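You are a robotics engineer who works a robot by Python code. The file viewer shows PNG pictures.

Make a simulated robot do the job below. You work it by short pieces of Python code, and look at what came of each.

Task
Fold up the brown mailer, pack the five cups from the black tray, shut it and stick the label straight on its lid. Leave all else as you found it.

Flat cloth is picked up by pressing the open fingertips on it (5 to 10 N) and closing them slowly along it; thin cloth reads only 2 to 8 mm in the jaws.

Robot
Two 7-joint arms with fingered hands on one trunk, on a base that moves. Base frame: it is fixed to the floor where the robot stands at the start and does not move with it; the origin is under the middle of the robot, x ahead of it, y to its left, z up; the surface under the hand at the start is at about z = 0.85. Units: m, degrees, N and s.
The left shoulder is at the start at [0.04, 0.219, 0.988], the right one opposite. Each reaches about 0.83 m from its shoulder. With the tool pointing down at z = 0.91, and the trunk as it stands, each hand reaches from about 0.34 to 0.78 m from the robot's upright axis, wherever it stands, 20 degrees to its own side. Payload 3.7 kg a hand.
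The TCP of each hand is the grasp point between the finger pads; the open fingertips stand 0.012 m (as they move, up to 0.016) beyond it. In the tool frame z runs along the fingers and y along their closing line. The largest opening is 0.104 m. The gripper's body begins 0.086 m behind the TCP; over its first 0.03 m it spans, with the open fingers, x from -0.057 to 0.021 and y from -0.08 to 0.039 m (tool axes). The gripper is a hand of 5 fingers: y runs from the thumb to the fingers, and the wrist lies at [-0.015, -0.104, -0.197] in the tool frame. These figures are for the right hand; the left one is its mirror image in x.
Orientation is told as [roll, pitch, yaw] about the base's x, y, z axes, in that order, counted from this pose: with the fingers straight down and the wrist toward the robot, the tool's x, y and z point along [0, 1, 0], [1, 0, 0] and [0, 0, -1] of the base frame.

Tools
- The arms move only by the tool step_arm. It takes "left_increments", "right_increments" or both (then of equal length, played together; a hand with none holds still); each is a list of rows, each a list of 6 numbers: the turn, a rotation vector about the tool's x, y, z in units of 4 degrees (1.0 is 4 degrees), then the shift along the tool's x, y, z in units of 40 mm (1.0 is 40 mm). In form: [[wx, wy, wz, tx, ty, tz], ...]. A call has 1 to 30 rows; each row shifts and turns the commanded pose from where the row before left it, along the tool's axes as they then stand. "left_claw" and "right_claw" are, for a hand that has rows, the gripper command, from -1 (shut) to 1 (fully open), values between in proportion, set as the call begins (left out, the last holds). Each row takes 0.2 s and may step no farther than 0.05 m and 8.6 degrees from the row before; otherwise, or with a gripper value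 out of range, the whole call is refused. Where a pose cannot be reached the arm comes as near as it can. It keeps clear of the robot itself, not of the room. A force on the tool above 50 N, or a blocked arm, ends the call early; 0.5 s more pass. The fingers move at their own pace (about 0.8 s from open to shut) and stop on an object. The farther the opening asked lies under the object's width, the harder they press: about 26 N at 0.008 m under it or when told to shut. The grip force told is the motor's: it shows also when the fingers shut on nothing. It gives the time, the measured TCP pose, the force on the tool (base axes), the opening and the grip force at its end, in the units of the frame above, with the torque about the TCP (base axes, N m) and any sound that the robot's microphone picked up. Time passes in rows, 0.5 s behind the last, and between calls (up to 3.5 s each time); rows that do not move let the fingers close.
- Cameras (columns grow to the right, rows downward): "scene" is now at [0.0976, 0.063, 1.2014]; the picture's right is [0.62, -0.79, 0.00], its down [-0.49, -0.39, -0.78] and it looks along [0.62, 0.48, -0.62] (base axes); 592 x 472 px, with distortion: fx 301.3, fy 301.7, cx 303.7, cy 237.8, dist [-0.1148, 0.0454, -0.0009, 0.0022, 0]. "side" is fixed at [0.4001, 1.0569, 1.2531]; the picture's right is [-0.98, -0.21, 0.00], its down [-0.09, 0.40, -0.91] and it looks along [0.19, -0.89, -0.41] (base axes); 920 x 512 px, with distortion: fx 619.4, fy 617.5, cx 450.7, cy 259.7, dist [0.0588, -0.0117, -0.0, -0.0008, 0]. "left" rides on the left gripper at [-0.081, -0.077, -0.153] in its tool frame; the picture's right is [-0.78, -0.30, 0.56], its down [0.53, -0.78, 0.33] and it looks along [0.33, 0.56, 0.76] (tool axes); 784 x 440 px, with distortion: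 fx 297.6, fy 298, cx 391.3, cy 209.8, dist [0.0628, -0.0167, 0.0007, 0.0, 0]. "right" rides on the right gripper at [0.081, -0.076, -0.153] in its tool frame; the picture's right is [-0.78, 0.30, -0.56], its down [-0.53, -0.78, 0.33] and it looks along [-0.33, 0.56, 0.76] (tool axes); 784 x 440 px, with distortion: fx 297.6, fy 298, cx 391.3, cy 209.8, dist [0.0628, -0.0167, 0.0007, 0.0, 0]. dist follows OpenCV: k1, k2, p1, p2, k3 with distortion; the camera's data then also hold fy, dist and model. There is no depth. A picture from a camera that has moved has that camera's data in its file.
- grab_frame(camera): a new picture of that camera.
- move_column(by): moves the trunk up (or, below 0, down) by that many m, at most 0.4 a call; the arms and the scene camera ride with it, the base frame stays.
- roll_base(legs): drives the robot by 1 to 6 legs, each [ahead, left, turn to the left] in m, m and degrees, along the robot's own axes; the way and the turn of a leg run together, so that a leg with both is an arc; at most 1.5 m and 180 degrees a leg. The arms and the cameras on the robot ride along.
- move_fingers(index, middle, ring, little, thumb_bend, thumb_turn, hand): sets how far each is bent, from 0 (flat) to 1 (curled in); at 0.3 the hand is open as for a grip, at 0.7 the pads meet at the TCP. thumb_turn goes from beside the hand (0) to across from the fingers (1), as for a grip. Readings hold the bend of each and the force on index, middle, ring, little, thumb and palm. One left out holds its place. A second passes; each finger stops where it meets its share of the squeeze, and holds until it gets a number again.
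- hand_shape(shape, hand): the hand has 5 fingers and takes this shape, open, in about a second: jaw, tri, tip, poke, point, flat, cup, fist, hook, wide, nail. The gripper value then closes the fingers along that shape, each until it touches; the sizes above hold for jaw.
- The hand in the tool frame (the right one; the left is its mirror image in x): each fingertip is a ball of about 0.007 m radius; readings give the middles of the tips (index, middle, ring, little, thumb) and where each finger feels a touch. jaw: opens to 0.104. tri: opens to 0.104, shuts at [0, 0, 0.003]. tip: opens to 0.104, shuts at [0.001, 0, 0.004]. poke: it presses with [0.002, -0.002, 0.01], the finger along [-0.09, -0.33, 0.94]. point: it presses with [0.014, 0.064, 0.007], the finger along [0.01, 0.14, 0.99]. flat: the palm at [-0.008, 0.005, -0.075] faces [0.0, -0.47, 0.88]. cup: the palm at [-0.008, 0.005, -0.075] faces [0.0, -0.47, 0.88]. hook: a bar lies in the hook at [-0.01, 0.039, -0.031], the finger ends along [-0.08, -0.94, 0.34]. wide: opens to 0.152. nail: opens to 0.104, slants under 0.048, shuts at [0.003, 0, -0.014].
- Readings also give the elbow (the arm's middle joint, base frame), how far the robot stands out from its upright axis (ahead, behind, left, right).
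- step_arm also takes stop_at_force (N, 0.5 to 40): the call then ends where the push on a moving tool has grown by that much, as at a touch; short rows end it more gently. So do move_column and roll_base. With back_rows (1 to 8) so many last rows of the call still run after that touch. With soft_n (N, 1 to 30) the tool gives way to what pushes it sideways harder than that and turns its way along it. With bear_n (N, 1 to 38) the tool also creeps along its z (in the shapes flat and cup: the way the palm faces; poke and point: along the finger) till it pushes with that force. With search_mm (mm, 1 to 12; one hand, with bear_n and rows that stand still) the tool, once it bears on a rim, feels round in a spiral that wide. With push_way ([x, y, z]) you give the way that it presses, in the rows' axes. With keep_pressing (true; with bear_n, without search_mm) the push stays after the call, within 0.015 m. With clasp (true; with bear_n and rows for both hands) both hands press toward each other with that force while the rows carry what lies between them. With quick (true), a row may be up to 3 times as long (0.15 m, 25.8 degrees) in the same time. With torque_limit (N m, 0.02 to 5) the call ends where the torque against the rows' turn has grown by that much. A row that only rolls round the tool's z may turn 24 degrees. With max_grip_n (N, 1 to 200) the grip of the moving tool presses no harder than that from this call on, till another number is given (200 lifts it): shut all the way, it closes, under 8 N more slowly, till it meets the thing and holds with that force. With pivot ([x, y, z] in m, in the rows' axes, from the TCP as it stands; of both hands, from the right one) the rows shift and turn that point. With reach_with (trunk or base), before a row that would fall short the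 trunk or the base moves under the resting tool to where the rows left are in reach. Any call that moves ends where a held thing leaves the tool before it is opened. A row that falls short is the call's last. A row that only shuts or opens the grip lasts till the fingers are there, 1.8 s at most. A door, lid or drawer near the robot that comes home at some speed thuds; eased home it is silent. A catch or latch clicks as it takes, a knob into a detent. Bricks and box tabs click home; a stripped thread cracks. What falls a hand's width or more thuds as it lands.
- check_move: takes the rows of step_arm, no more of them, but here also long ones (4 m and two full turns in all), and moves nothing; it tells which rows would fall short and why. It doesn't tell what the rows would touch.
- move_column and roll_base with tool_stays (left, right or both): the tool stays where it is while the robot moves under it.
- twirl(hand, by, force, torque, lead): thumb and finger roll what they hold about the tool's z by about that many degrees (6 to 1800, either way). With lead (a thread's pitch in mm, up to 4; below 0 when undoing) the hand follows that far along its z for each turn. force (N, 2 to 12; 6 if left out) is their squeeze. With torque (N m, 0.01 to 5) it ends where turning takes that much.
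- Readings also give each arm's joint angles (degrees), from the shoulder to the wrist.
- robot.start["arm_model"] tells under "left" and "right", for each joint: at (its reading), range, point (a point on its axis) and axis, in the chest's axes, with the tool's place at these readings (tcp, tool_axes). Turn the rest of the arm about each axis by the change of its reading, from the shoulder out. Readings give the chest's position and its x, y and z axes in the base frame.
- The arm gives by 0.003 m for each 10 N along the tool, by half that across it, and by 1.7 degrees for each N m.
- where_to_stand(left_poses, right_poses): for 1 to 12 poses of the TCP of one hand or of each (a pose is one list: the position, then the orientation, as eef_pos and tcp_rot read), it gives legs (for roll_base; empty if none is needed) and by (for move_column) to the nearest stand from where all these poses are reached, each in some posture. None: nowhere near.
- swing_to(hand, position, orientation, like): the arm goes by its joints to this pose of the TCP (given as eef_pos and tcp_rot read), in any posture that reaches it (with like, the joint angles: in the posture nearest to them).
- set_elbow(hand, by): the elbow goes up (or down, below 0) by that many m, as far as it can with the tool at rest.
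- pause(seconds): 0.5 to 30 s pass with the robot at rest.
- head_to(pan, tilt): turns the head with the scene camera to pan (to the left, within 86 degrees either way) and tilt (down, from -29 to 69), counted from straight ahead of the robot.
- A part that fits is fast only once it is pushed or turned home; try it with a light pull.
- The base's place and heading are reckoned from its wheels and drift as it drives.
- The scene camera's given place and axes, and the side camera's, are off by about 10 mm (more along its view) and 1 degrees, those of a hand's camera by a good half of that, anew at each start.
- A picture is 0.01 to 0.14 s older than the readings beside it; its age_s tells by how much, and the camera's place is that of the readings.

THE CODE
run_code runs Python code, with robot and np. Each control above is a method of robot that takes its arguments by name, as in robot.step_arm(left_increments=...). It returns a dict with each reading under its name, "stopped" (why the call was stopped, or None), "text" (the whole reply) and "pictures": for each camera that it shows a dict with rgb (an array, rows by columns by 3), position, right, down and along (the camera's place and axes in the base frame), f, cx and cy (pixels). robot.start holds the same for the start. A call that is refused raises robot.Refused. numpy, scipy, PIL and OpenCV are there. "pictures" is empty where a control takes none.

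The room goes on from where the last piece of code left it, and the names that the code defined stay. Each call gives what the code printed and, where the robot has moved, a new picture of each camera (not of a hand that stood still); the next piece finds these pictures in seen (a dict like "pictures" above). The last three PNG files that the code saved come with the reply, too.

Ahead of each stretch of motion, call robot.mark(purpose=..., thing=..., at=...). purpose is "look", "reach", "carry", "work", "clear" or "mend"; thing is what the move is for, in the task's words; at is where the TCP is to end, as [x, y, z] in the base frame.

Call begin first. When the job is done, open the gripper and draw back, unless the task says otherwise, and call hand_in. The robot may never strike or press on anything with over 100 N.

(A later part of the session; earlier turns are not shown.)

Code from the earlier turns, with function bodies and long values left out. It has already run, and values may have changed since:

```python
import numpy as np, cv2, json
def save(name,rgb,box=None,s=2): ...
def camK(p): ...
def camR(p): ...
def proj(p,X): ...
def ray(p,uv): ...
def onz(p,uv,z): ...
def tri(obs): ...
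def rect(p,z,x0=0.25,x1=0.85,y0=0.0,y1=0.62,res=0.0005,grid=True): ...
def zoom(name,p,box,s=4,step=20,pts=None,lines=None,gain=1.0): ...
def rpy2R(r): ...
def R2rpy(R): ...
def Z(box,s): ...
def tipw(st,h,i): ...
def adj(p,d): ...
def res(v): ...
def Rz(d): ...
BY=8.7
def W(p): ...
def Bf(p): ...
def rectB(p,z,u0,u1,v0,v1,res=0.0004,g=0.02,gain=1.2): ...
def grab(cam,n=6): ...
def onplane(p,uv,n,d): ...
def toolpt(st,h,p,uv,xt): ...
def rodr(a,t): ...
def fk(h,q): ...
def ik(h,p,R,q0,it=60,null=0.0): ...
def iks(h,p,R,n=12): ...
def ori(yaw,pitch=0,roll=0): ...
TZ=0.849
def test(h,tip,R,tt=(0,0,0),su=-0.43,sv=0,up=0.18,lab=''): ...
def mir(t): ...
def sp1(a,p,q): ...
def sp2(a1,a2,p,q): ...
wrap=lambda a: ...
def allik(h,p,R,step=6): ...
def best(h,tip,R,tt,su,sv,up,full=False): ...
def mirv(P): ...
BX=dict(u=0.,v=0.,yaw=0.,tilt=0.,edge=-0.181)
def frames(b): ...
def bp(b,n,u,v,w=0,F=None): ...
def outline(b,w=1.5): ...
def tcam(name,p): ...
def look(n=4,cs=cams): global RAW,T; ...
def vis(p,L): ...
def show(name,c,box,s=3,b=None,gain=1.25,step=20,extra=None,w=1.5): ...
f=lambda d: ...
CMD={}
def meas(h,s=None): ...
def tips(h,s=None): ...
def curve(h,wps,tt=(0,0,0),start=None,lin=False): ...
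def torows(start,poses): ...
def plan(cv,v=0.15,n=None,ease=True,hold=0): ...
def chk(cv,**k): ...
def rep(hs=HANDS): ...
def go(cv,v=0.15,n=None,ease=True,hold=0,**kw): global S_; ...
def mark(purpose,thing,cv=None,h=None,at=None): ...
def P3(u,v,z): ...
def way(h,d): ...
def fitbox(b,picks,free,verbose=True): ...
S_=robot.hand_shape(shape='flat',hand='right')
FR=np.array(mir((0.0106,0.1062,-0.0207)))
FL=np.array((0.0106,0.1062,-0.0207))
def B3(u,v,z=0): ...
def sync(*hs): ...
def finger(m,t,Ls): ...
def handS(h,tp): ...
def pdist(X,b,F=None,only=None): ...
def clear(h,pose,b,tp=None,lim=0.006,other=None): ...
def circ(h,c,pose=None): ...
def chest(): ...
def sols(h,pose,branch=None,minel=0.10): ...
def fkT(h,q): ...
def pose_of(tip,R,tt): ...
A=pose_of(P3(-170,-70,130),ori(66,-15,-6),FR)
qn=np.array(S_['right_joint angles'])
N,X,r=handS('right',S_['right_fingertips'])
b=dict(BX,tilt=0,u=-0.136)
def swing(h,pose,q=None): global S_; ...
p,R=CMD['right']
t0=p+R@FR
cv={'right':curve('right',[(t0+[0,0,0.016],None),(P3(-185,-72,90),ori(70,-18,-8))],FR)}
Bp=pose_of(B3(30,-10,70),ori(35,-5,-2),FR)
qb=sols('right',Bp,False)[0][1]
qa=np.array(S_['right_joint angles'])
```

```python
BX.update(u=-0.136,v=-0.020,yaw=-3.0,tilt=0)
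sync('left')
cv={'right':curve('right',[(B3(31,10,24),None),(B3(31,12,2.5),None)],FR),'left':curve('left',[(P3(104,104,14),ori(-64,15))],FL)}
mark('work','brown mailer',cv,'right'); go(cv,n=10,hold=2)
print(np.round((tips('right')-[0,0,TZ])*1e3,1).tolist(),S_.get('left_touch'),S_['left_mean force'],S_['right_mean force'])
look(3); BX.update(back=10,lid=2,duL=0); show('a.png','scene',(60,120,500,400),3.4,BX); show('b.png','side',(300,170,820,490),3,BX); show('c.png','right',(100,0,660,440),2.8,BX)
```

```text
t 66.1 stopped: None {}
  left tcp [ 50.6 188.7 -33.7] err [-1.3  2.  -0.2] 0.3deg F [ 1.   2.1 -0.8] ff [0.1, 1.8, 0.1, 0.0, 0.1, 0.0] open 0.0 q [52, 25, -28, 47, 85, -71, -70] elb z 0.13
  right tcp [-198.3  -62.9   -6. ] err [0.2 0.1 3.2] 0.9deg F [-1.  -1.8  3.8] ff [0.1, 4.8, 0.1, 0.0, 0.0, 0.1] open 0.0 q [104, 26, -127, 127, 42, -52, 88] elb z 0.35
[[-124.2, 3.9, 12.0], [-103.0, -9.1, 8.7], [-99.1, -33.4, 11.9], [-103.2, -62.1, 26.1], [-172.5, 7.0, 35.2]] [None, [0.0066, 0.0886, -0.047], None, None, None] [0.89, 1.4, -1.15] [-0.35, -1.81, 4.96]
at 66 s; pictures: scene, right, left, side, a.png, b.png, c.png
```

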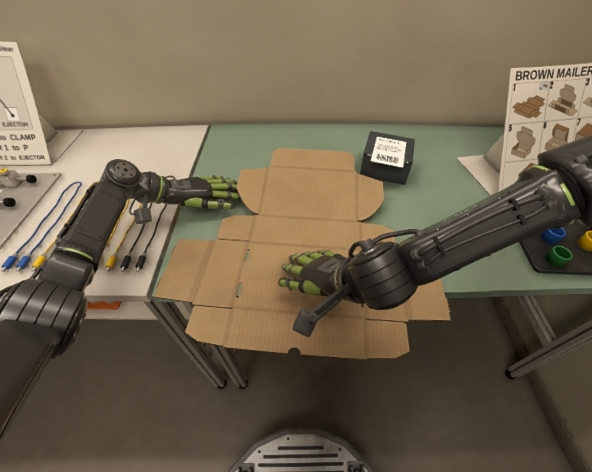

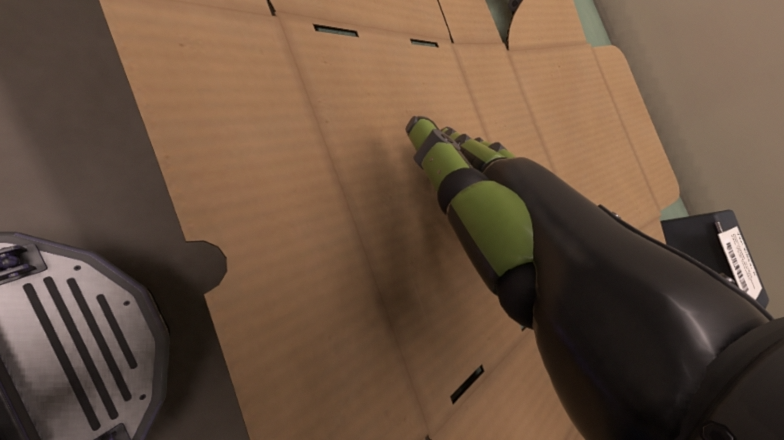

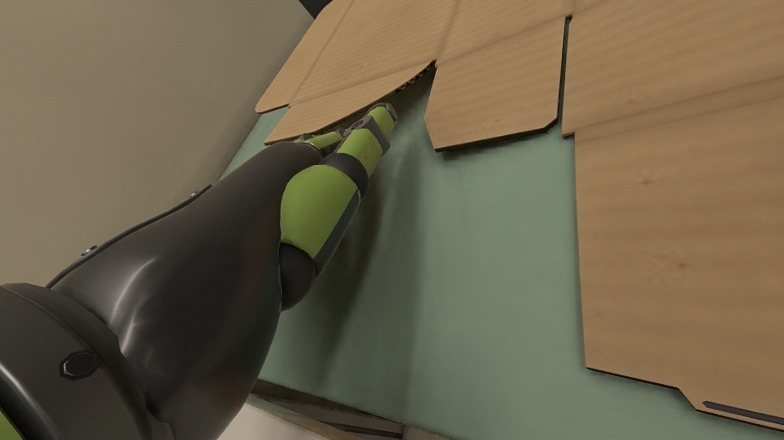

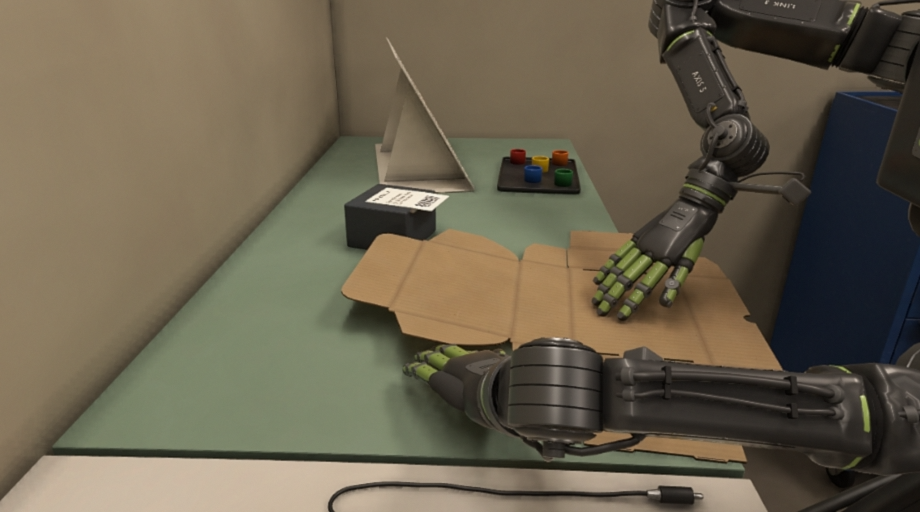

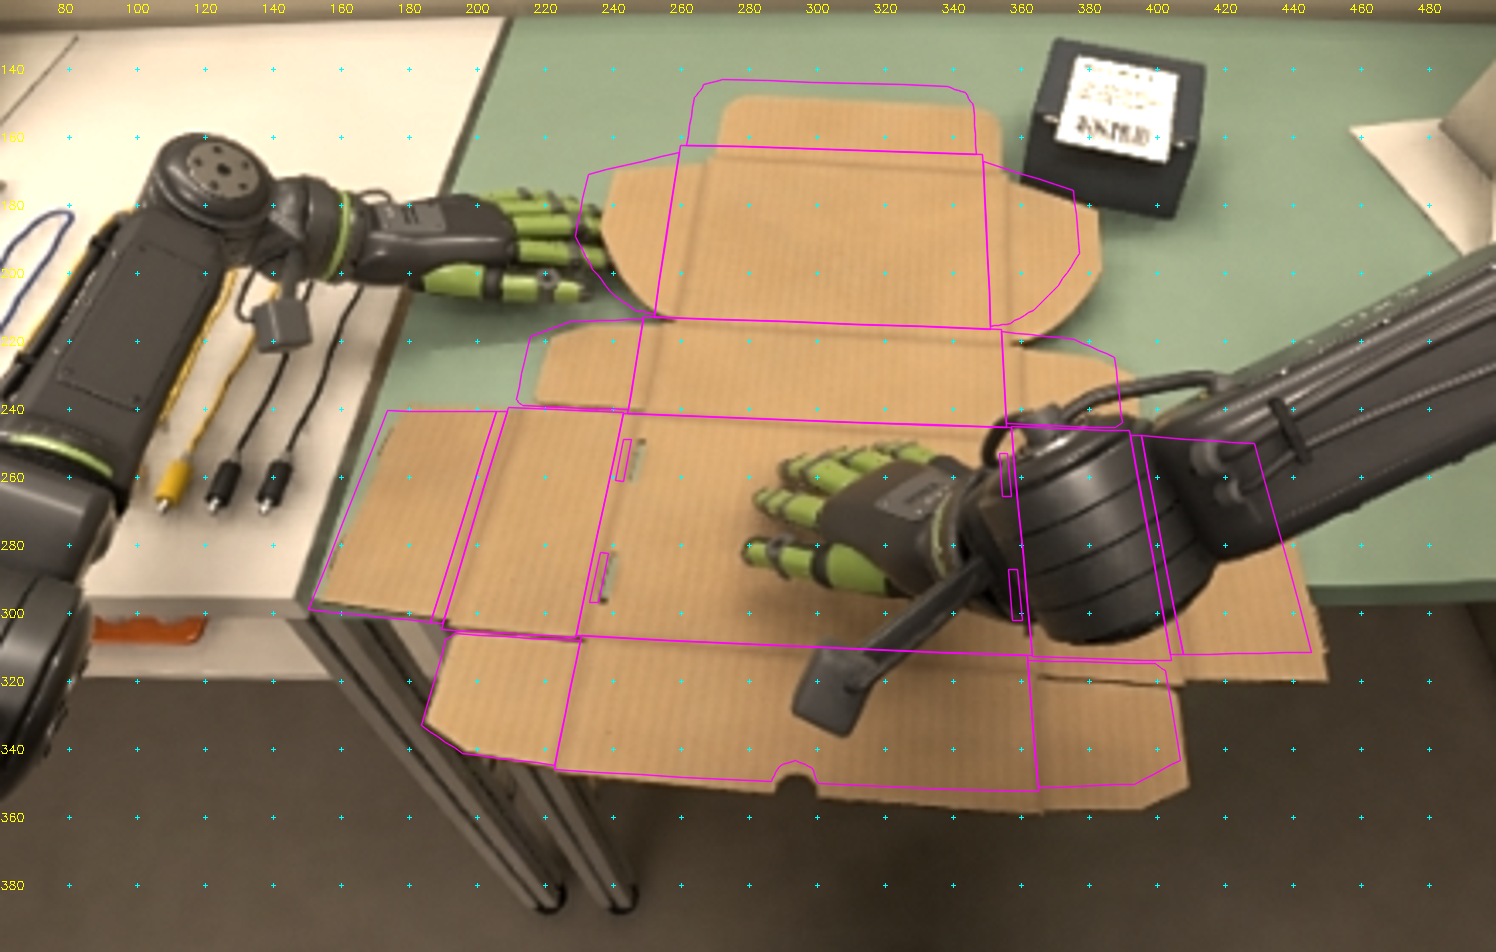

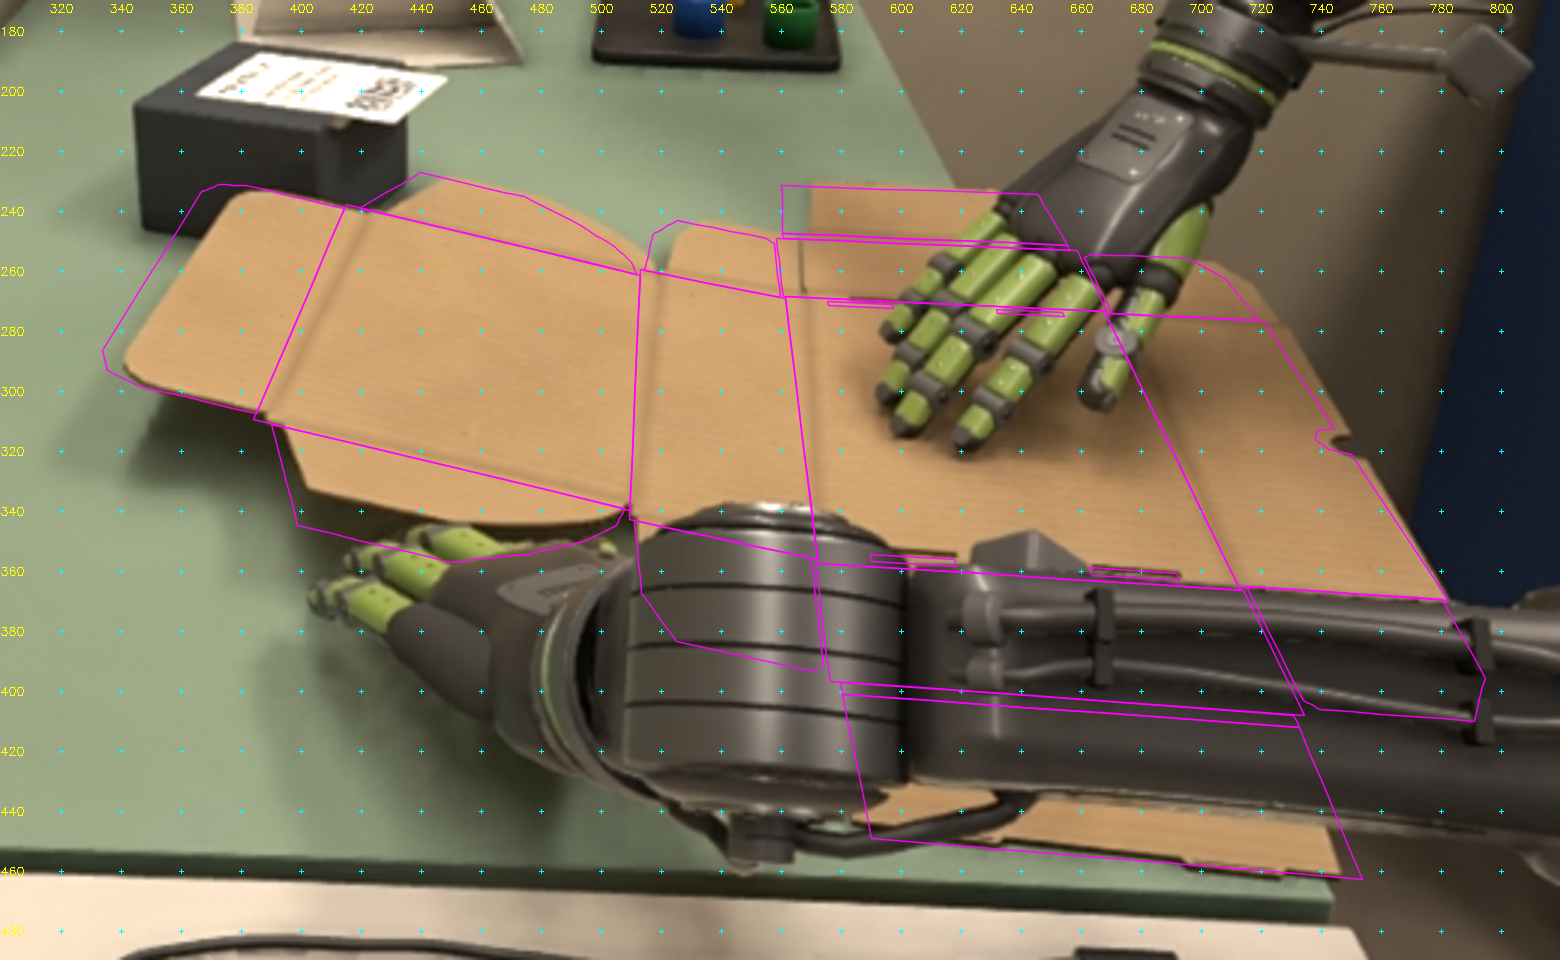

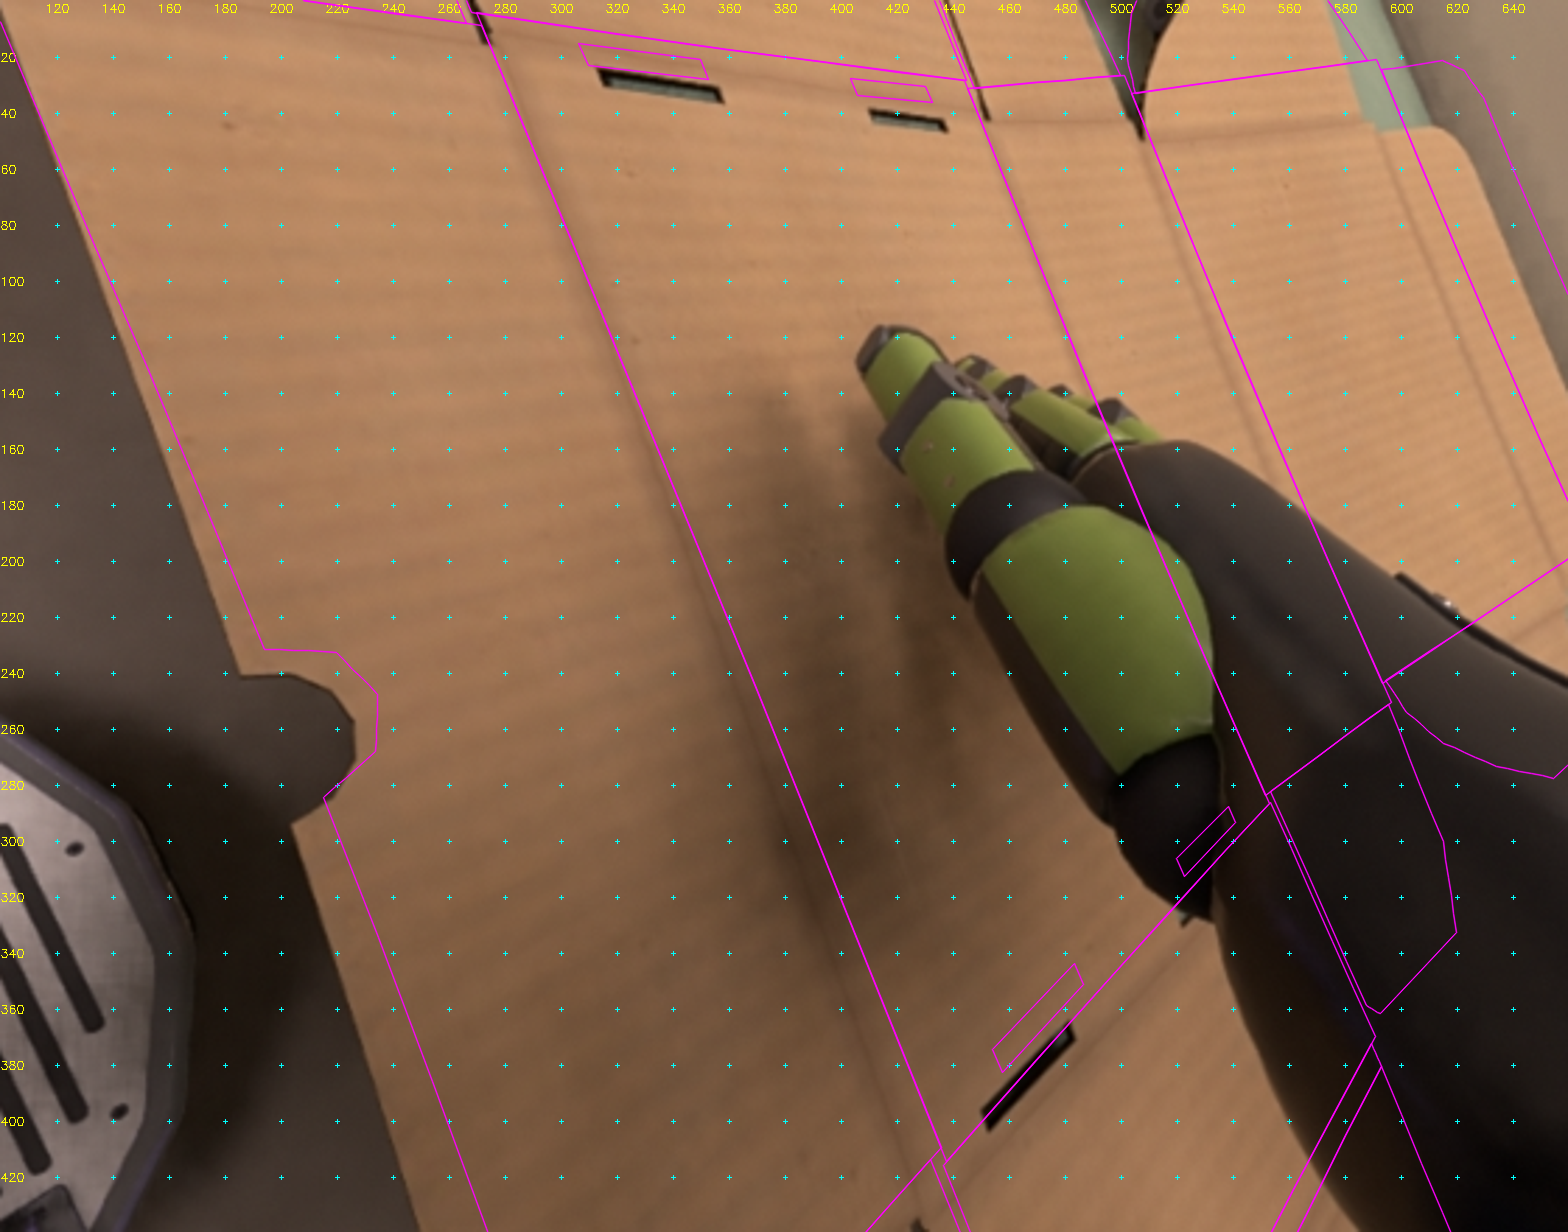

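```python
z=Z((300,170),3); z2=Z((100,0),2.8); z3=Z((60,120),3.4)
fitbox(BX,[('side','duL',272,175,1.5,z(307,487)),('side','inR',71.3,-272.6,1.5,z(812,182)),('side','base',40.8,114.6,1.5,z(915,553)),('side','inL',-71.3,272.6,1.5,z(1340,873)),('side','tuck',302,106,1.5,z(262,412)),('side','lid',153,111,1.5,z(628,507)),
 ('right','base',-40.8,-114.6,1.5,z2(1028,1076)),('right','base',-40.8,114.6,1.5,z2(661,85)),('right','base',40.8,114.6,1.5,z2(908,120)),('right','front',-150,11.4,1.5,z2(241,676)),('right','front',-150,-11.4,1.5,z2(291,824)),('right','lid',153,111,1.5,z2(1142,139)),
 ('scene','inR',-71.3,-272.6,1.5,z3(1328,680)),('scene','feR',-132.4,-190.5,1.5,z3(1189,786)),('scene','feL',-132.4,190.5,1.5,z3(425,722))],['u','v','yaw','back','lid','duL'])
def Bo(yaw,pitch=0,roll=0): return ori(yaw+BX['yaw'],pitch,roll)
def Binv(p): return (np.array(p)-[BX['u'],BX['v'],TZ])@Rz(BX['yaw'])*1e3
print(np.round(Binv(tips('left')),1).tolist(), np.round(Binv(tips('right')),1).tolist())
def touch_angle(h,pose,b,key,pans,hi,lo,tp=None,parts=('idxT','midT','ringT','litT')):
    N,X,r=handS(h,tp if tp is not None else S_[h+'_fingertips']); k=[i for i,n in enumerate(N) if n in parts]; Xw=(pose[0]+X@pose[1].T)[k]
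    for a in np.arange(hi,lo,-1.):
        if min((d-r[k]).min() for d in pdist(Xw,dict(b,**{key:a}),only=pans).values())<0: return a
    return lo
def arcL(th,r,vb,yaw,pitch): 
    a=np.radians(th); return (B3(77.3+r*np.cos(a),vb,1.5+r*np.sin(a)),Bo(yaw,pitch))
WP=[arcL(12,156,132,-62,21),arcL(25,146,124,-68,27),arcL(45,128,120,-76,28),arcL(70,112,120,-85,28),arcL(90,106,120,-88,28),arcL(103,104,120,-90,28)]
cv={'left':curve('left',WP,FL)}
b=dict(BX,lid=3,duL=3)
for s in np.linspace(0.1,1,10):
    pose=cv['left'][0](s); a=touch_angle('left',pose,b,'back',('lid','duL'),150,0)
    print(round(s,1),a,clear('left',pose,dict(b,back=a),lim=0.004),[round(x[0]) for x in sols('left',pose,False)[:1]])
r=chk(cv,v=0.08)
```

```text
{'u': -0.1408, 'v': -0.0275, 'yaw': -5.1354, 'back': 6.1522, 'lid': 3.909, 'duL': 12.0622} [-1.  -0.1 -1.9 -1.  -1.5 -2.1 -1.4 -2.7  0.7  0.  -1.4 -2.   0.2 -2.8
 -1.5  1.2 -1.3  0.3 -1.4 -1.3 -0.3  1.  -1.6 -0.1 -0.3 -0.9  0.1 -1.1
  0.8 -0.4]
[[205.7, 153.8, 11.5], [230.9, 155.3, 9.9], [244.8, 175.3, 14.4], [250.5, 207.8, 22.4], [159.1, 174.4, 26.0]] [[13.8, 32.7, 12.0], [36.0, 21.7, 8.7], [42.1, -2.1, 11.9], [40.6, -31.1, 26.1], [-34.6, 31.5, 35.2]]
0.1 19.0 {'idx/duL': -9, 'idxT/duL': -1, 'mid/duL': -6, 'ring/duL': 1} [42]
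0.2 28.0 {'idx/duL': -8, 'idxT/duL': 0, 'mid/duL': -5, 'thbT/duL': 3} [39]
0.3 38.0 {'idx/duL': -7, 'idxT/duL': -1, 'mid/duL': -1} [39]
0.4 49.0 {'idx/duL': -9, 'idxT/duL': 0, 'mid/duL': 4} [41]
0.5 60.0 {'idx/duL': -10, 'idxT/duL': 0} [39]
0.6 71.0 {'idx/duL': -7, 'idxT/duL': 0} [36]
0.7 82.0 {'idx/duL': -4, 'idxT/duL': -1} [33]
0.8 93.0 {'idx/duL': -1, 'idxT/duL': -2} [33]
0.9 106.0 {'idx/duL': 3, 'idxT/duL': -1} [33]
1.0 118.0 {'idxT/duL': -1} [33]
rows 15 every row is in reach
left fingertips at the last pose, as now bent (base frame): [[0.351, 0.427, 0.946], [0.373, 0.417, 0.949], [0.395, 0.428, 0.95], [0.415, 0.455, 0.951], [0.318, 0.47, 0.952]]
at 66 s; pictures: scene, side
```

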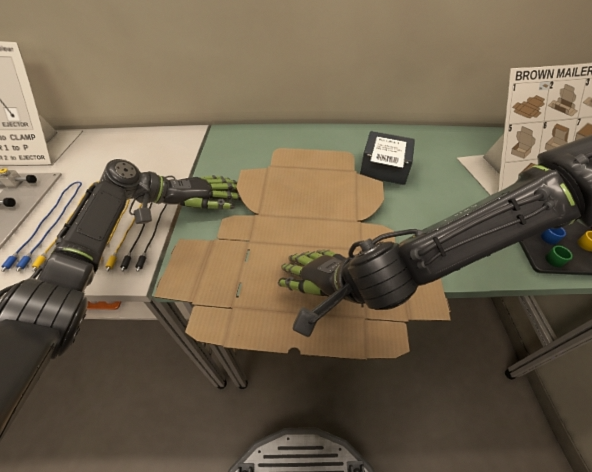

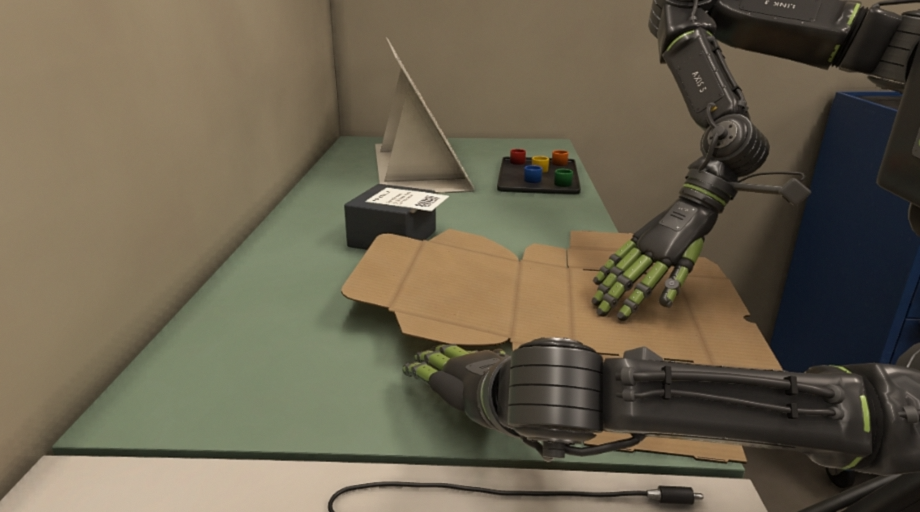

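```python
p,R=CMD['right']
cv={'right':curve('right',[(p+[0,0,-0.006],None)])}
mark('work','back wall of the brown mailer',cv); go(cv,n=2)
cv={'left':curve('left',[arcL(8,155,138,-60,19),arcL(15,153,126,-63,23)]+WP[1:3],FL)}
mark('work','back wall of the brown mailer',cv); go(cv,v=0.06,hold=2)
print(S_.get('left_touch'),S_['left_mean force'],S_['right_mean force'])
look(3); BX.update(back=52,lid=5,duL=8); show('a.png','scene',(60,60,500,400),3.4,BX); show('b.png','side',(330,100,850,490),3,BX)
```

```text
t 67.0 stopped: None {}
  left tcp [ 50.2 188.6 -33.6] err [-1.7  1.8 -0.1] 0.3deg F [ 1.8  1.  -2.3] ff [0.0, 2.1, 0.0, 0.0, 0.1, 0.0] open 0.0 q [53, 25, -28, 47, 85, -71, -71] elb z 0.14
  right tcp [-197.6  -62.1   -8.5] err [0.8 0.9 6.7] 2.3deg F [-3.7 -5.  11.5] ff [0.0, 11.4, 0.1, 0.0, 0.0, 0.0] open 0.0 q [103, 26, -127, 127, 39, -53, 89] elb z 0.35
t 69.6 stopped: None {}
  left tcp [ 13.2 159.8  23.6] err [-0.4  1.5 -0.3] 0.4deg F [ 2.3  2.5 -1.5] ff [3.2, 0.0, 0.1, 0.0, 0.0, 0.1] open 0.0961 q [54, 26, -25, 47, 99, -85, -82] elb z 0.14
  right tcp [-194.7  -59.6   -6.8] err [3.7 3.4 8.4] 2.5deg F [-0.1 -0.9 11.5] ff [0.1, 11.6, 0.0, 0.0, 0.0, 0.0] open 0.0 q [103, 26, -126, 127, 39, -53, 89] elb z 0.35
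[[-0.0189, 0.0902, -0.0429], None, None, None, None] [1.67, 2.68, -2.04] [0.87, -1.62, 10.87]
at 70 s; pictures: scene, left, side, a.png, b.png
```

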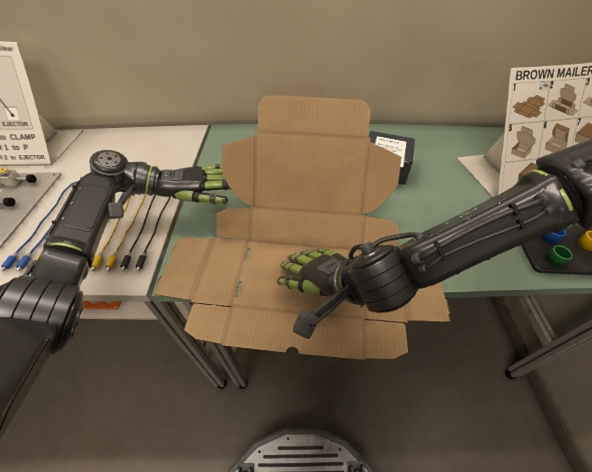

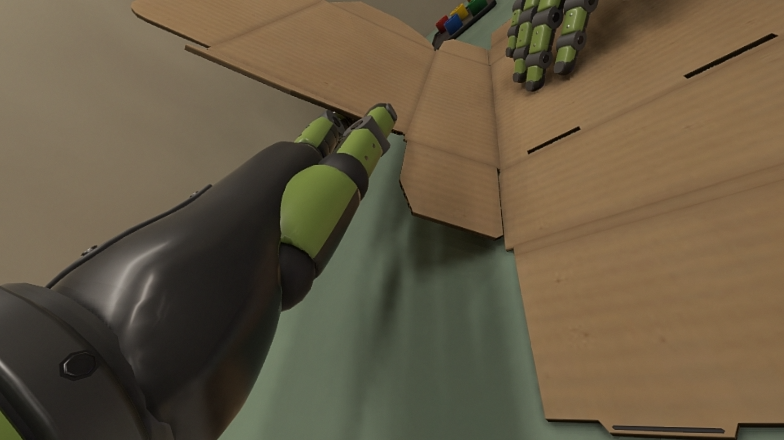

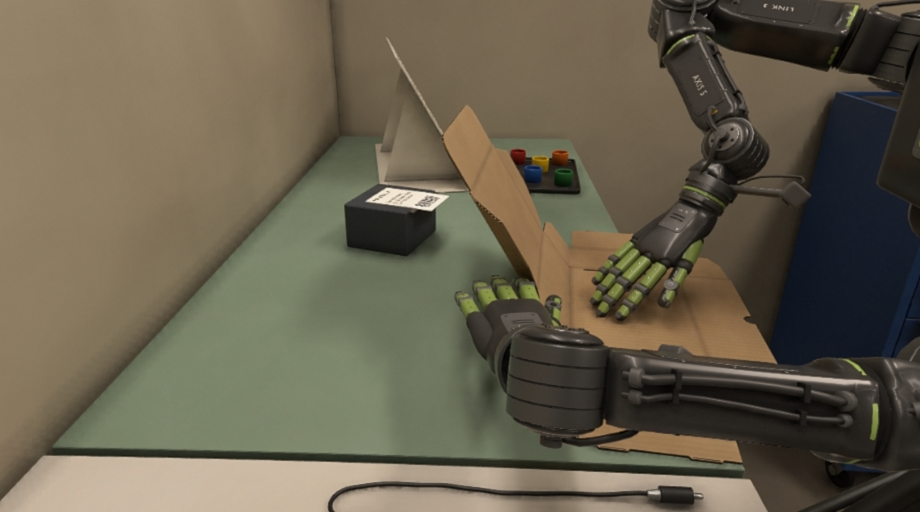

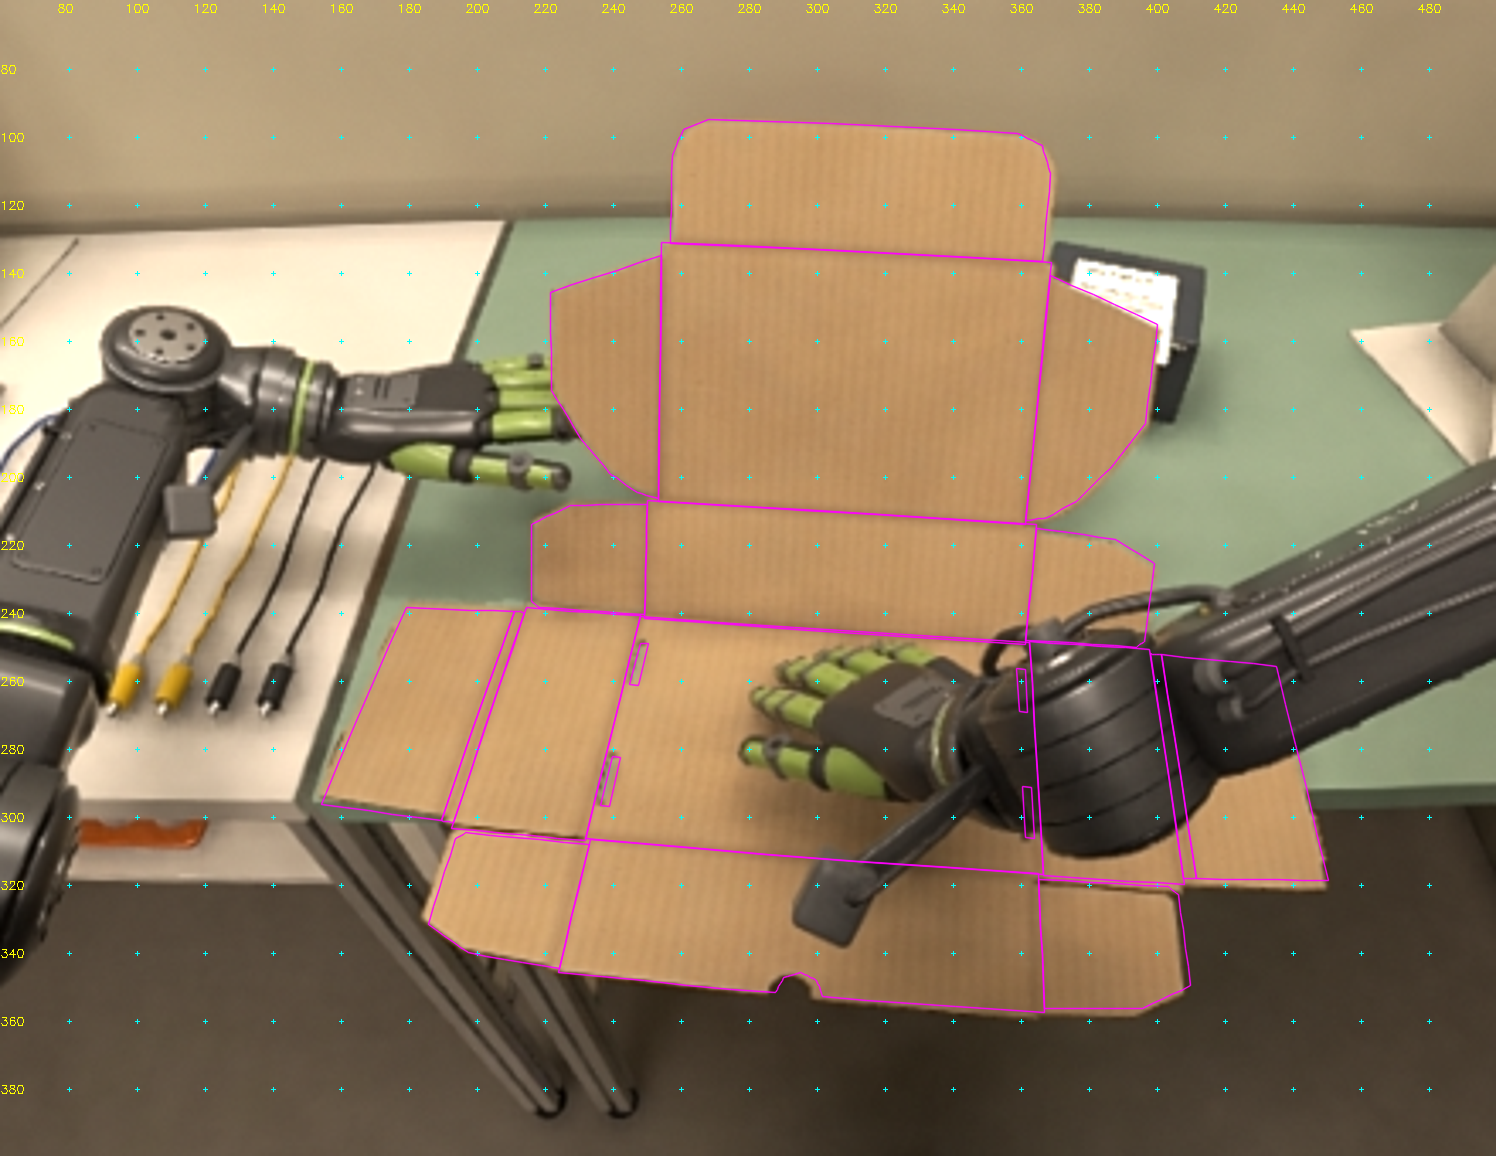

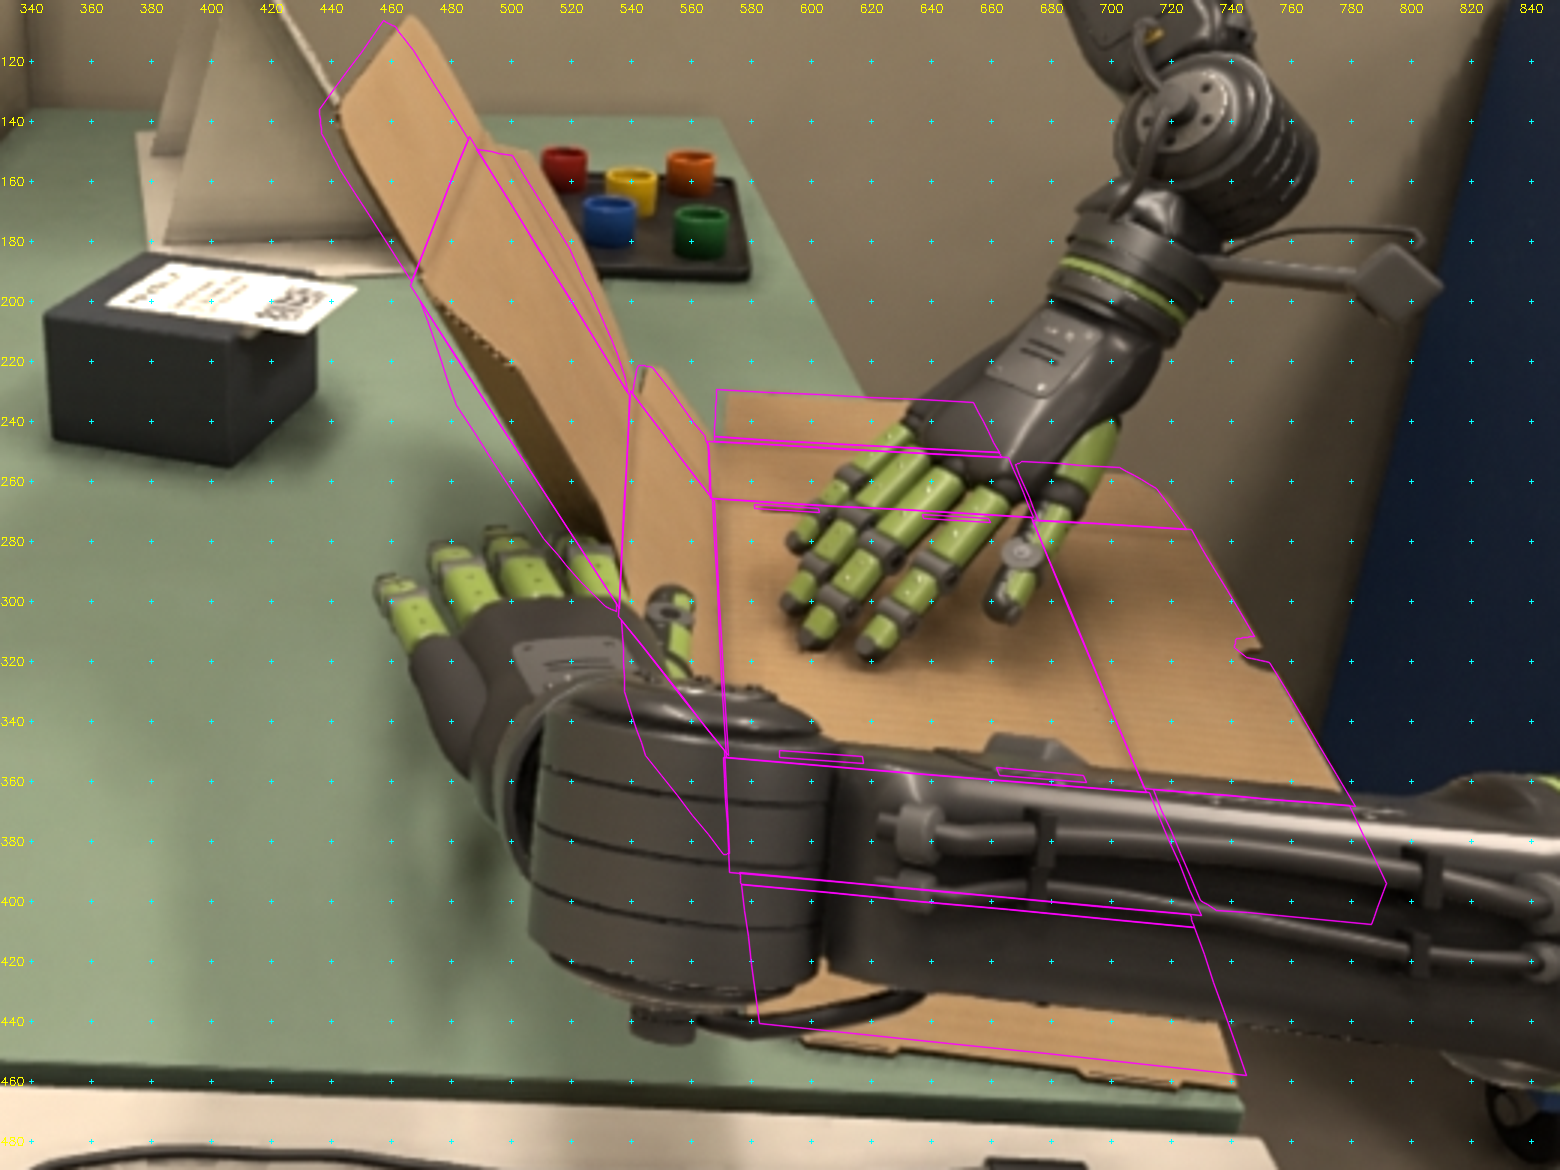

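```python
BX.update(yaw=-5.6,u=-0.1405,v=-0.026)
cv={'left':curve('left',[arcL(62,115,119,-85,28),arcL(78,108,118,-90,28),arcL(88,105,118,-91,28)],FL)}
pose=cv['left'][0](1); print(touch_angle('left',pose,dict(BX,lid=3,duL=10),'back',('lid','duL'),150,0))
mark('work','back wall of the brown mailer',cv); go(cv,v=0.06,hold=2)
print(S_.get('left_touch'),S_['left_mean force'],S_['right_mean force'])
look(3); BX.update(back=100,lid=5,duL=20); show('a.png','scene',(60,20,500,400),3.2,BX); show('b.png','side',(380,30,850,490),3,BX)
```

```text
102.0
t 72.0 stopped: None {}
  left tcp [-48.8 168.7  37.7] err [ 0.5  0.5 -0.6] 0.5deg F [ 1.2 -0.7  0.6] ff [1.6, 0.0, 0.0, 0.1, 0.0, 0.1] open 0.0 q [52, 28, -24, 54, 103, -99, -84] elb z 0.13
  right tcp [-195.2  -59.4   -6.4] err [3.2 3.6 8.8] 2.5deg F [ 0.6 -0.1 11.8] ff [0.1, 11.7, 0.0, 0.1, 0.0, 0.0] open 0.0 q [103, 26, -126, 127, 39, -53, 89] elb z 0.35
[[-0.0181, 0.0994, -0.0234], None, None, None, None] [1.57, 0.41, 0.41] [0.0, -0.52, 11.81]
at 72 s; pictures: scene, left, side, a.png, b.png
```

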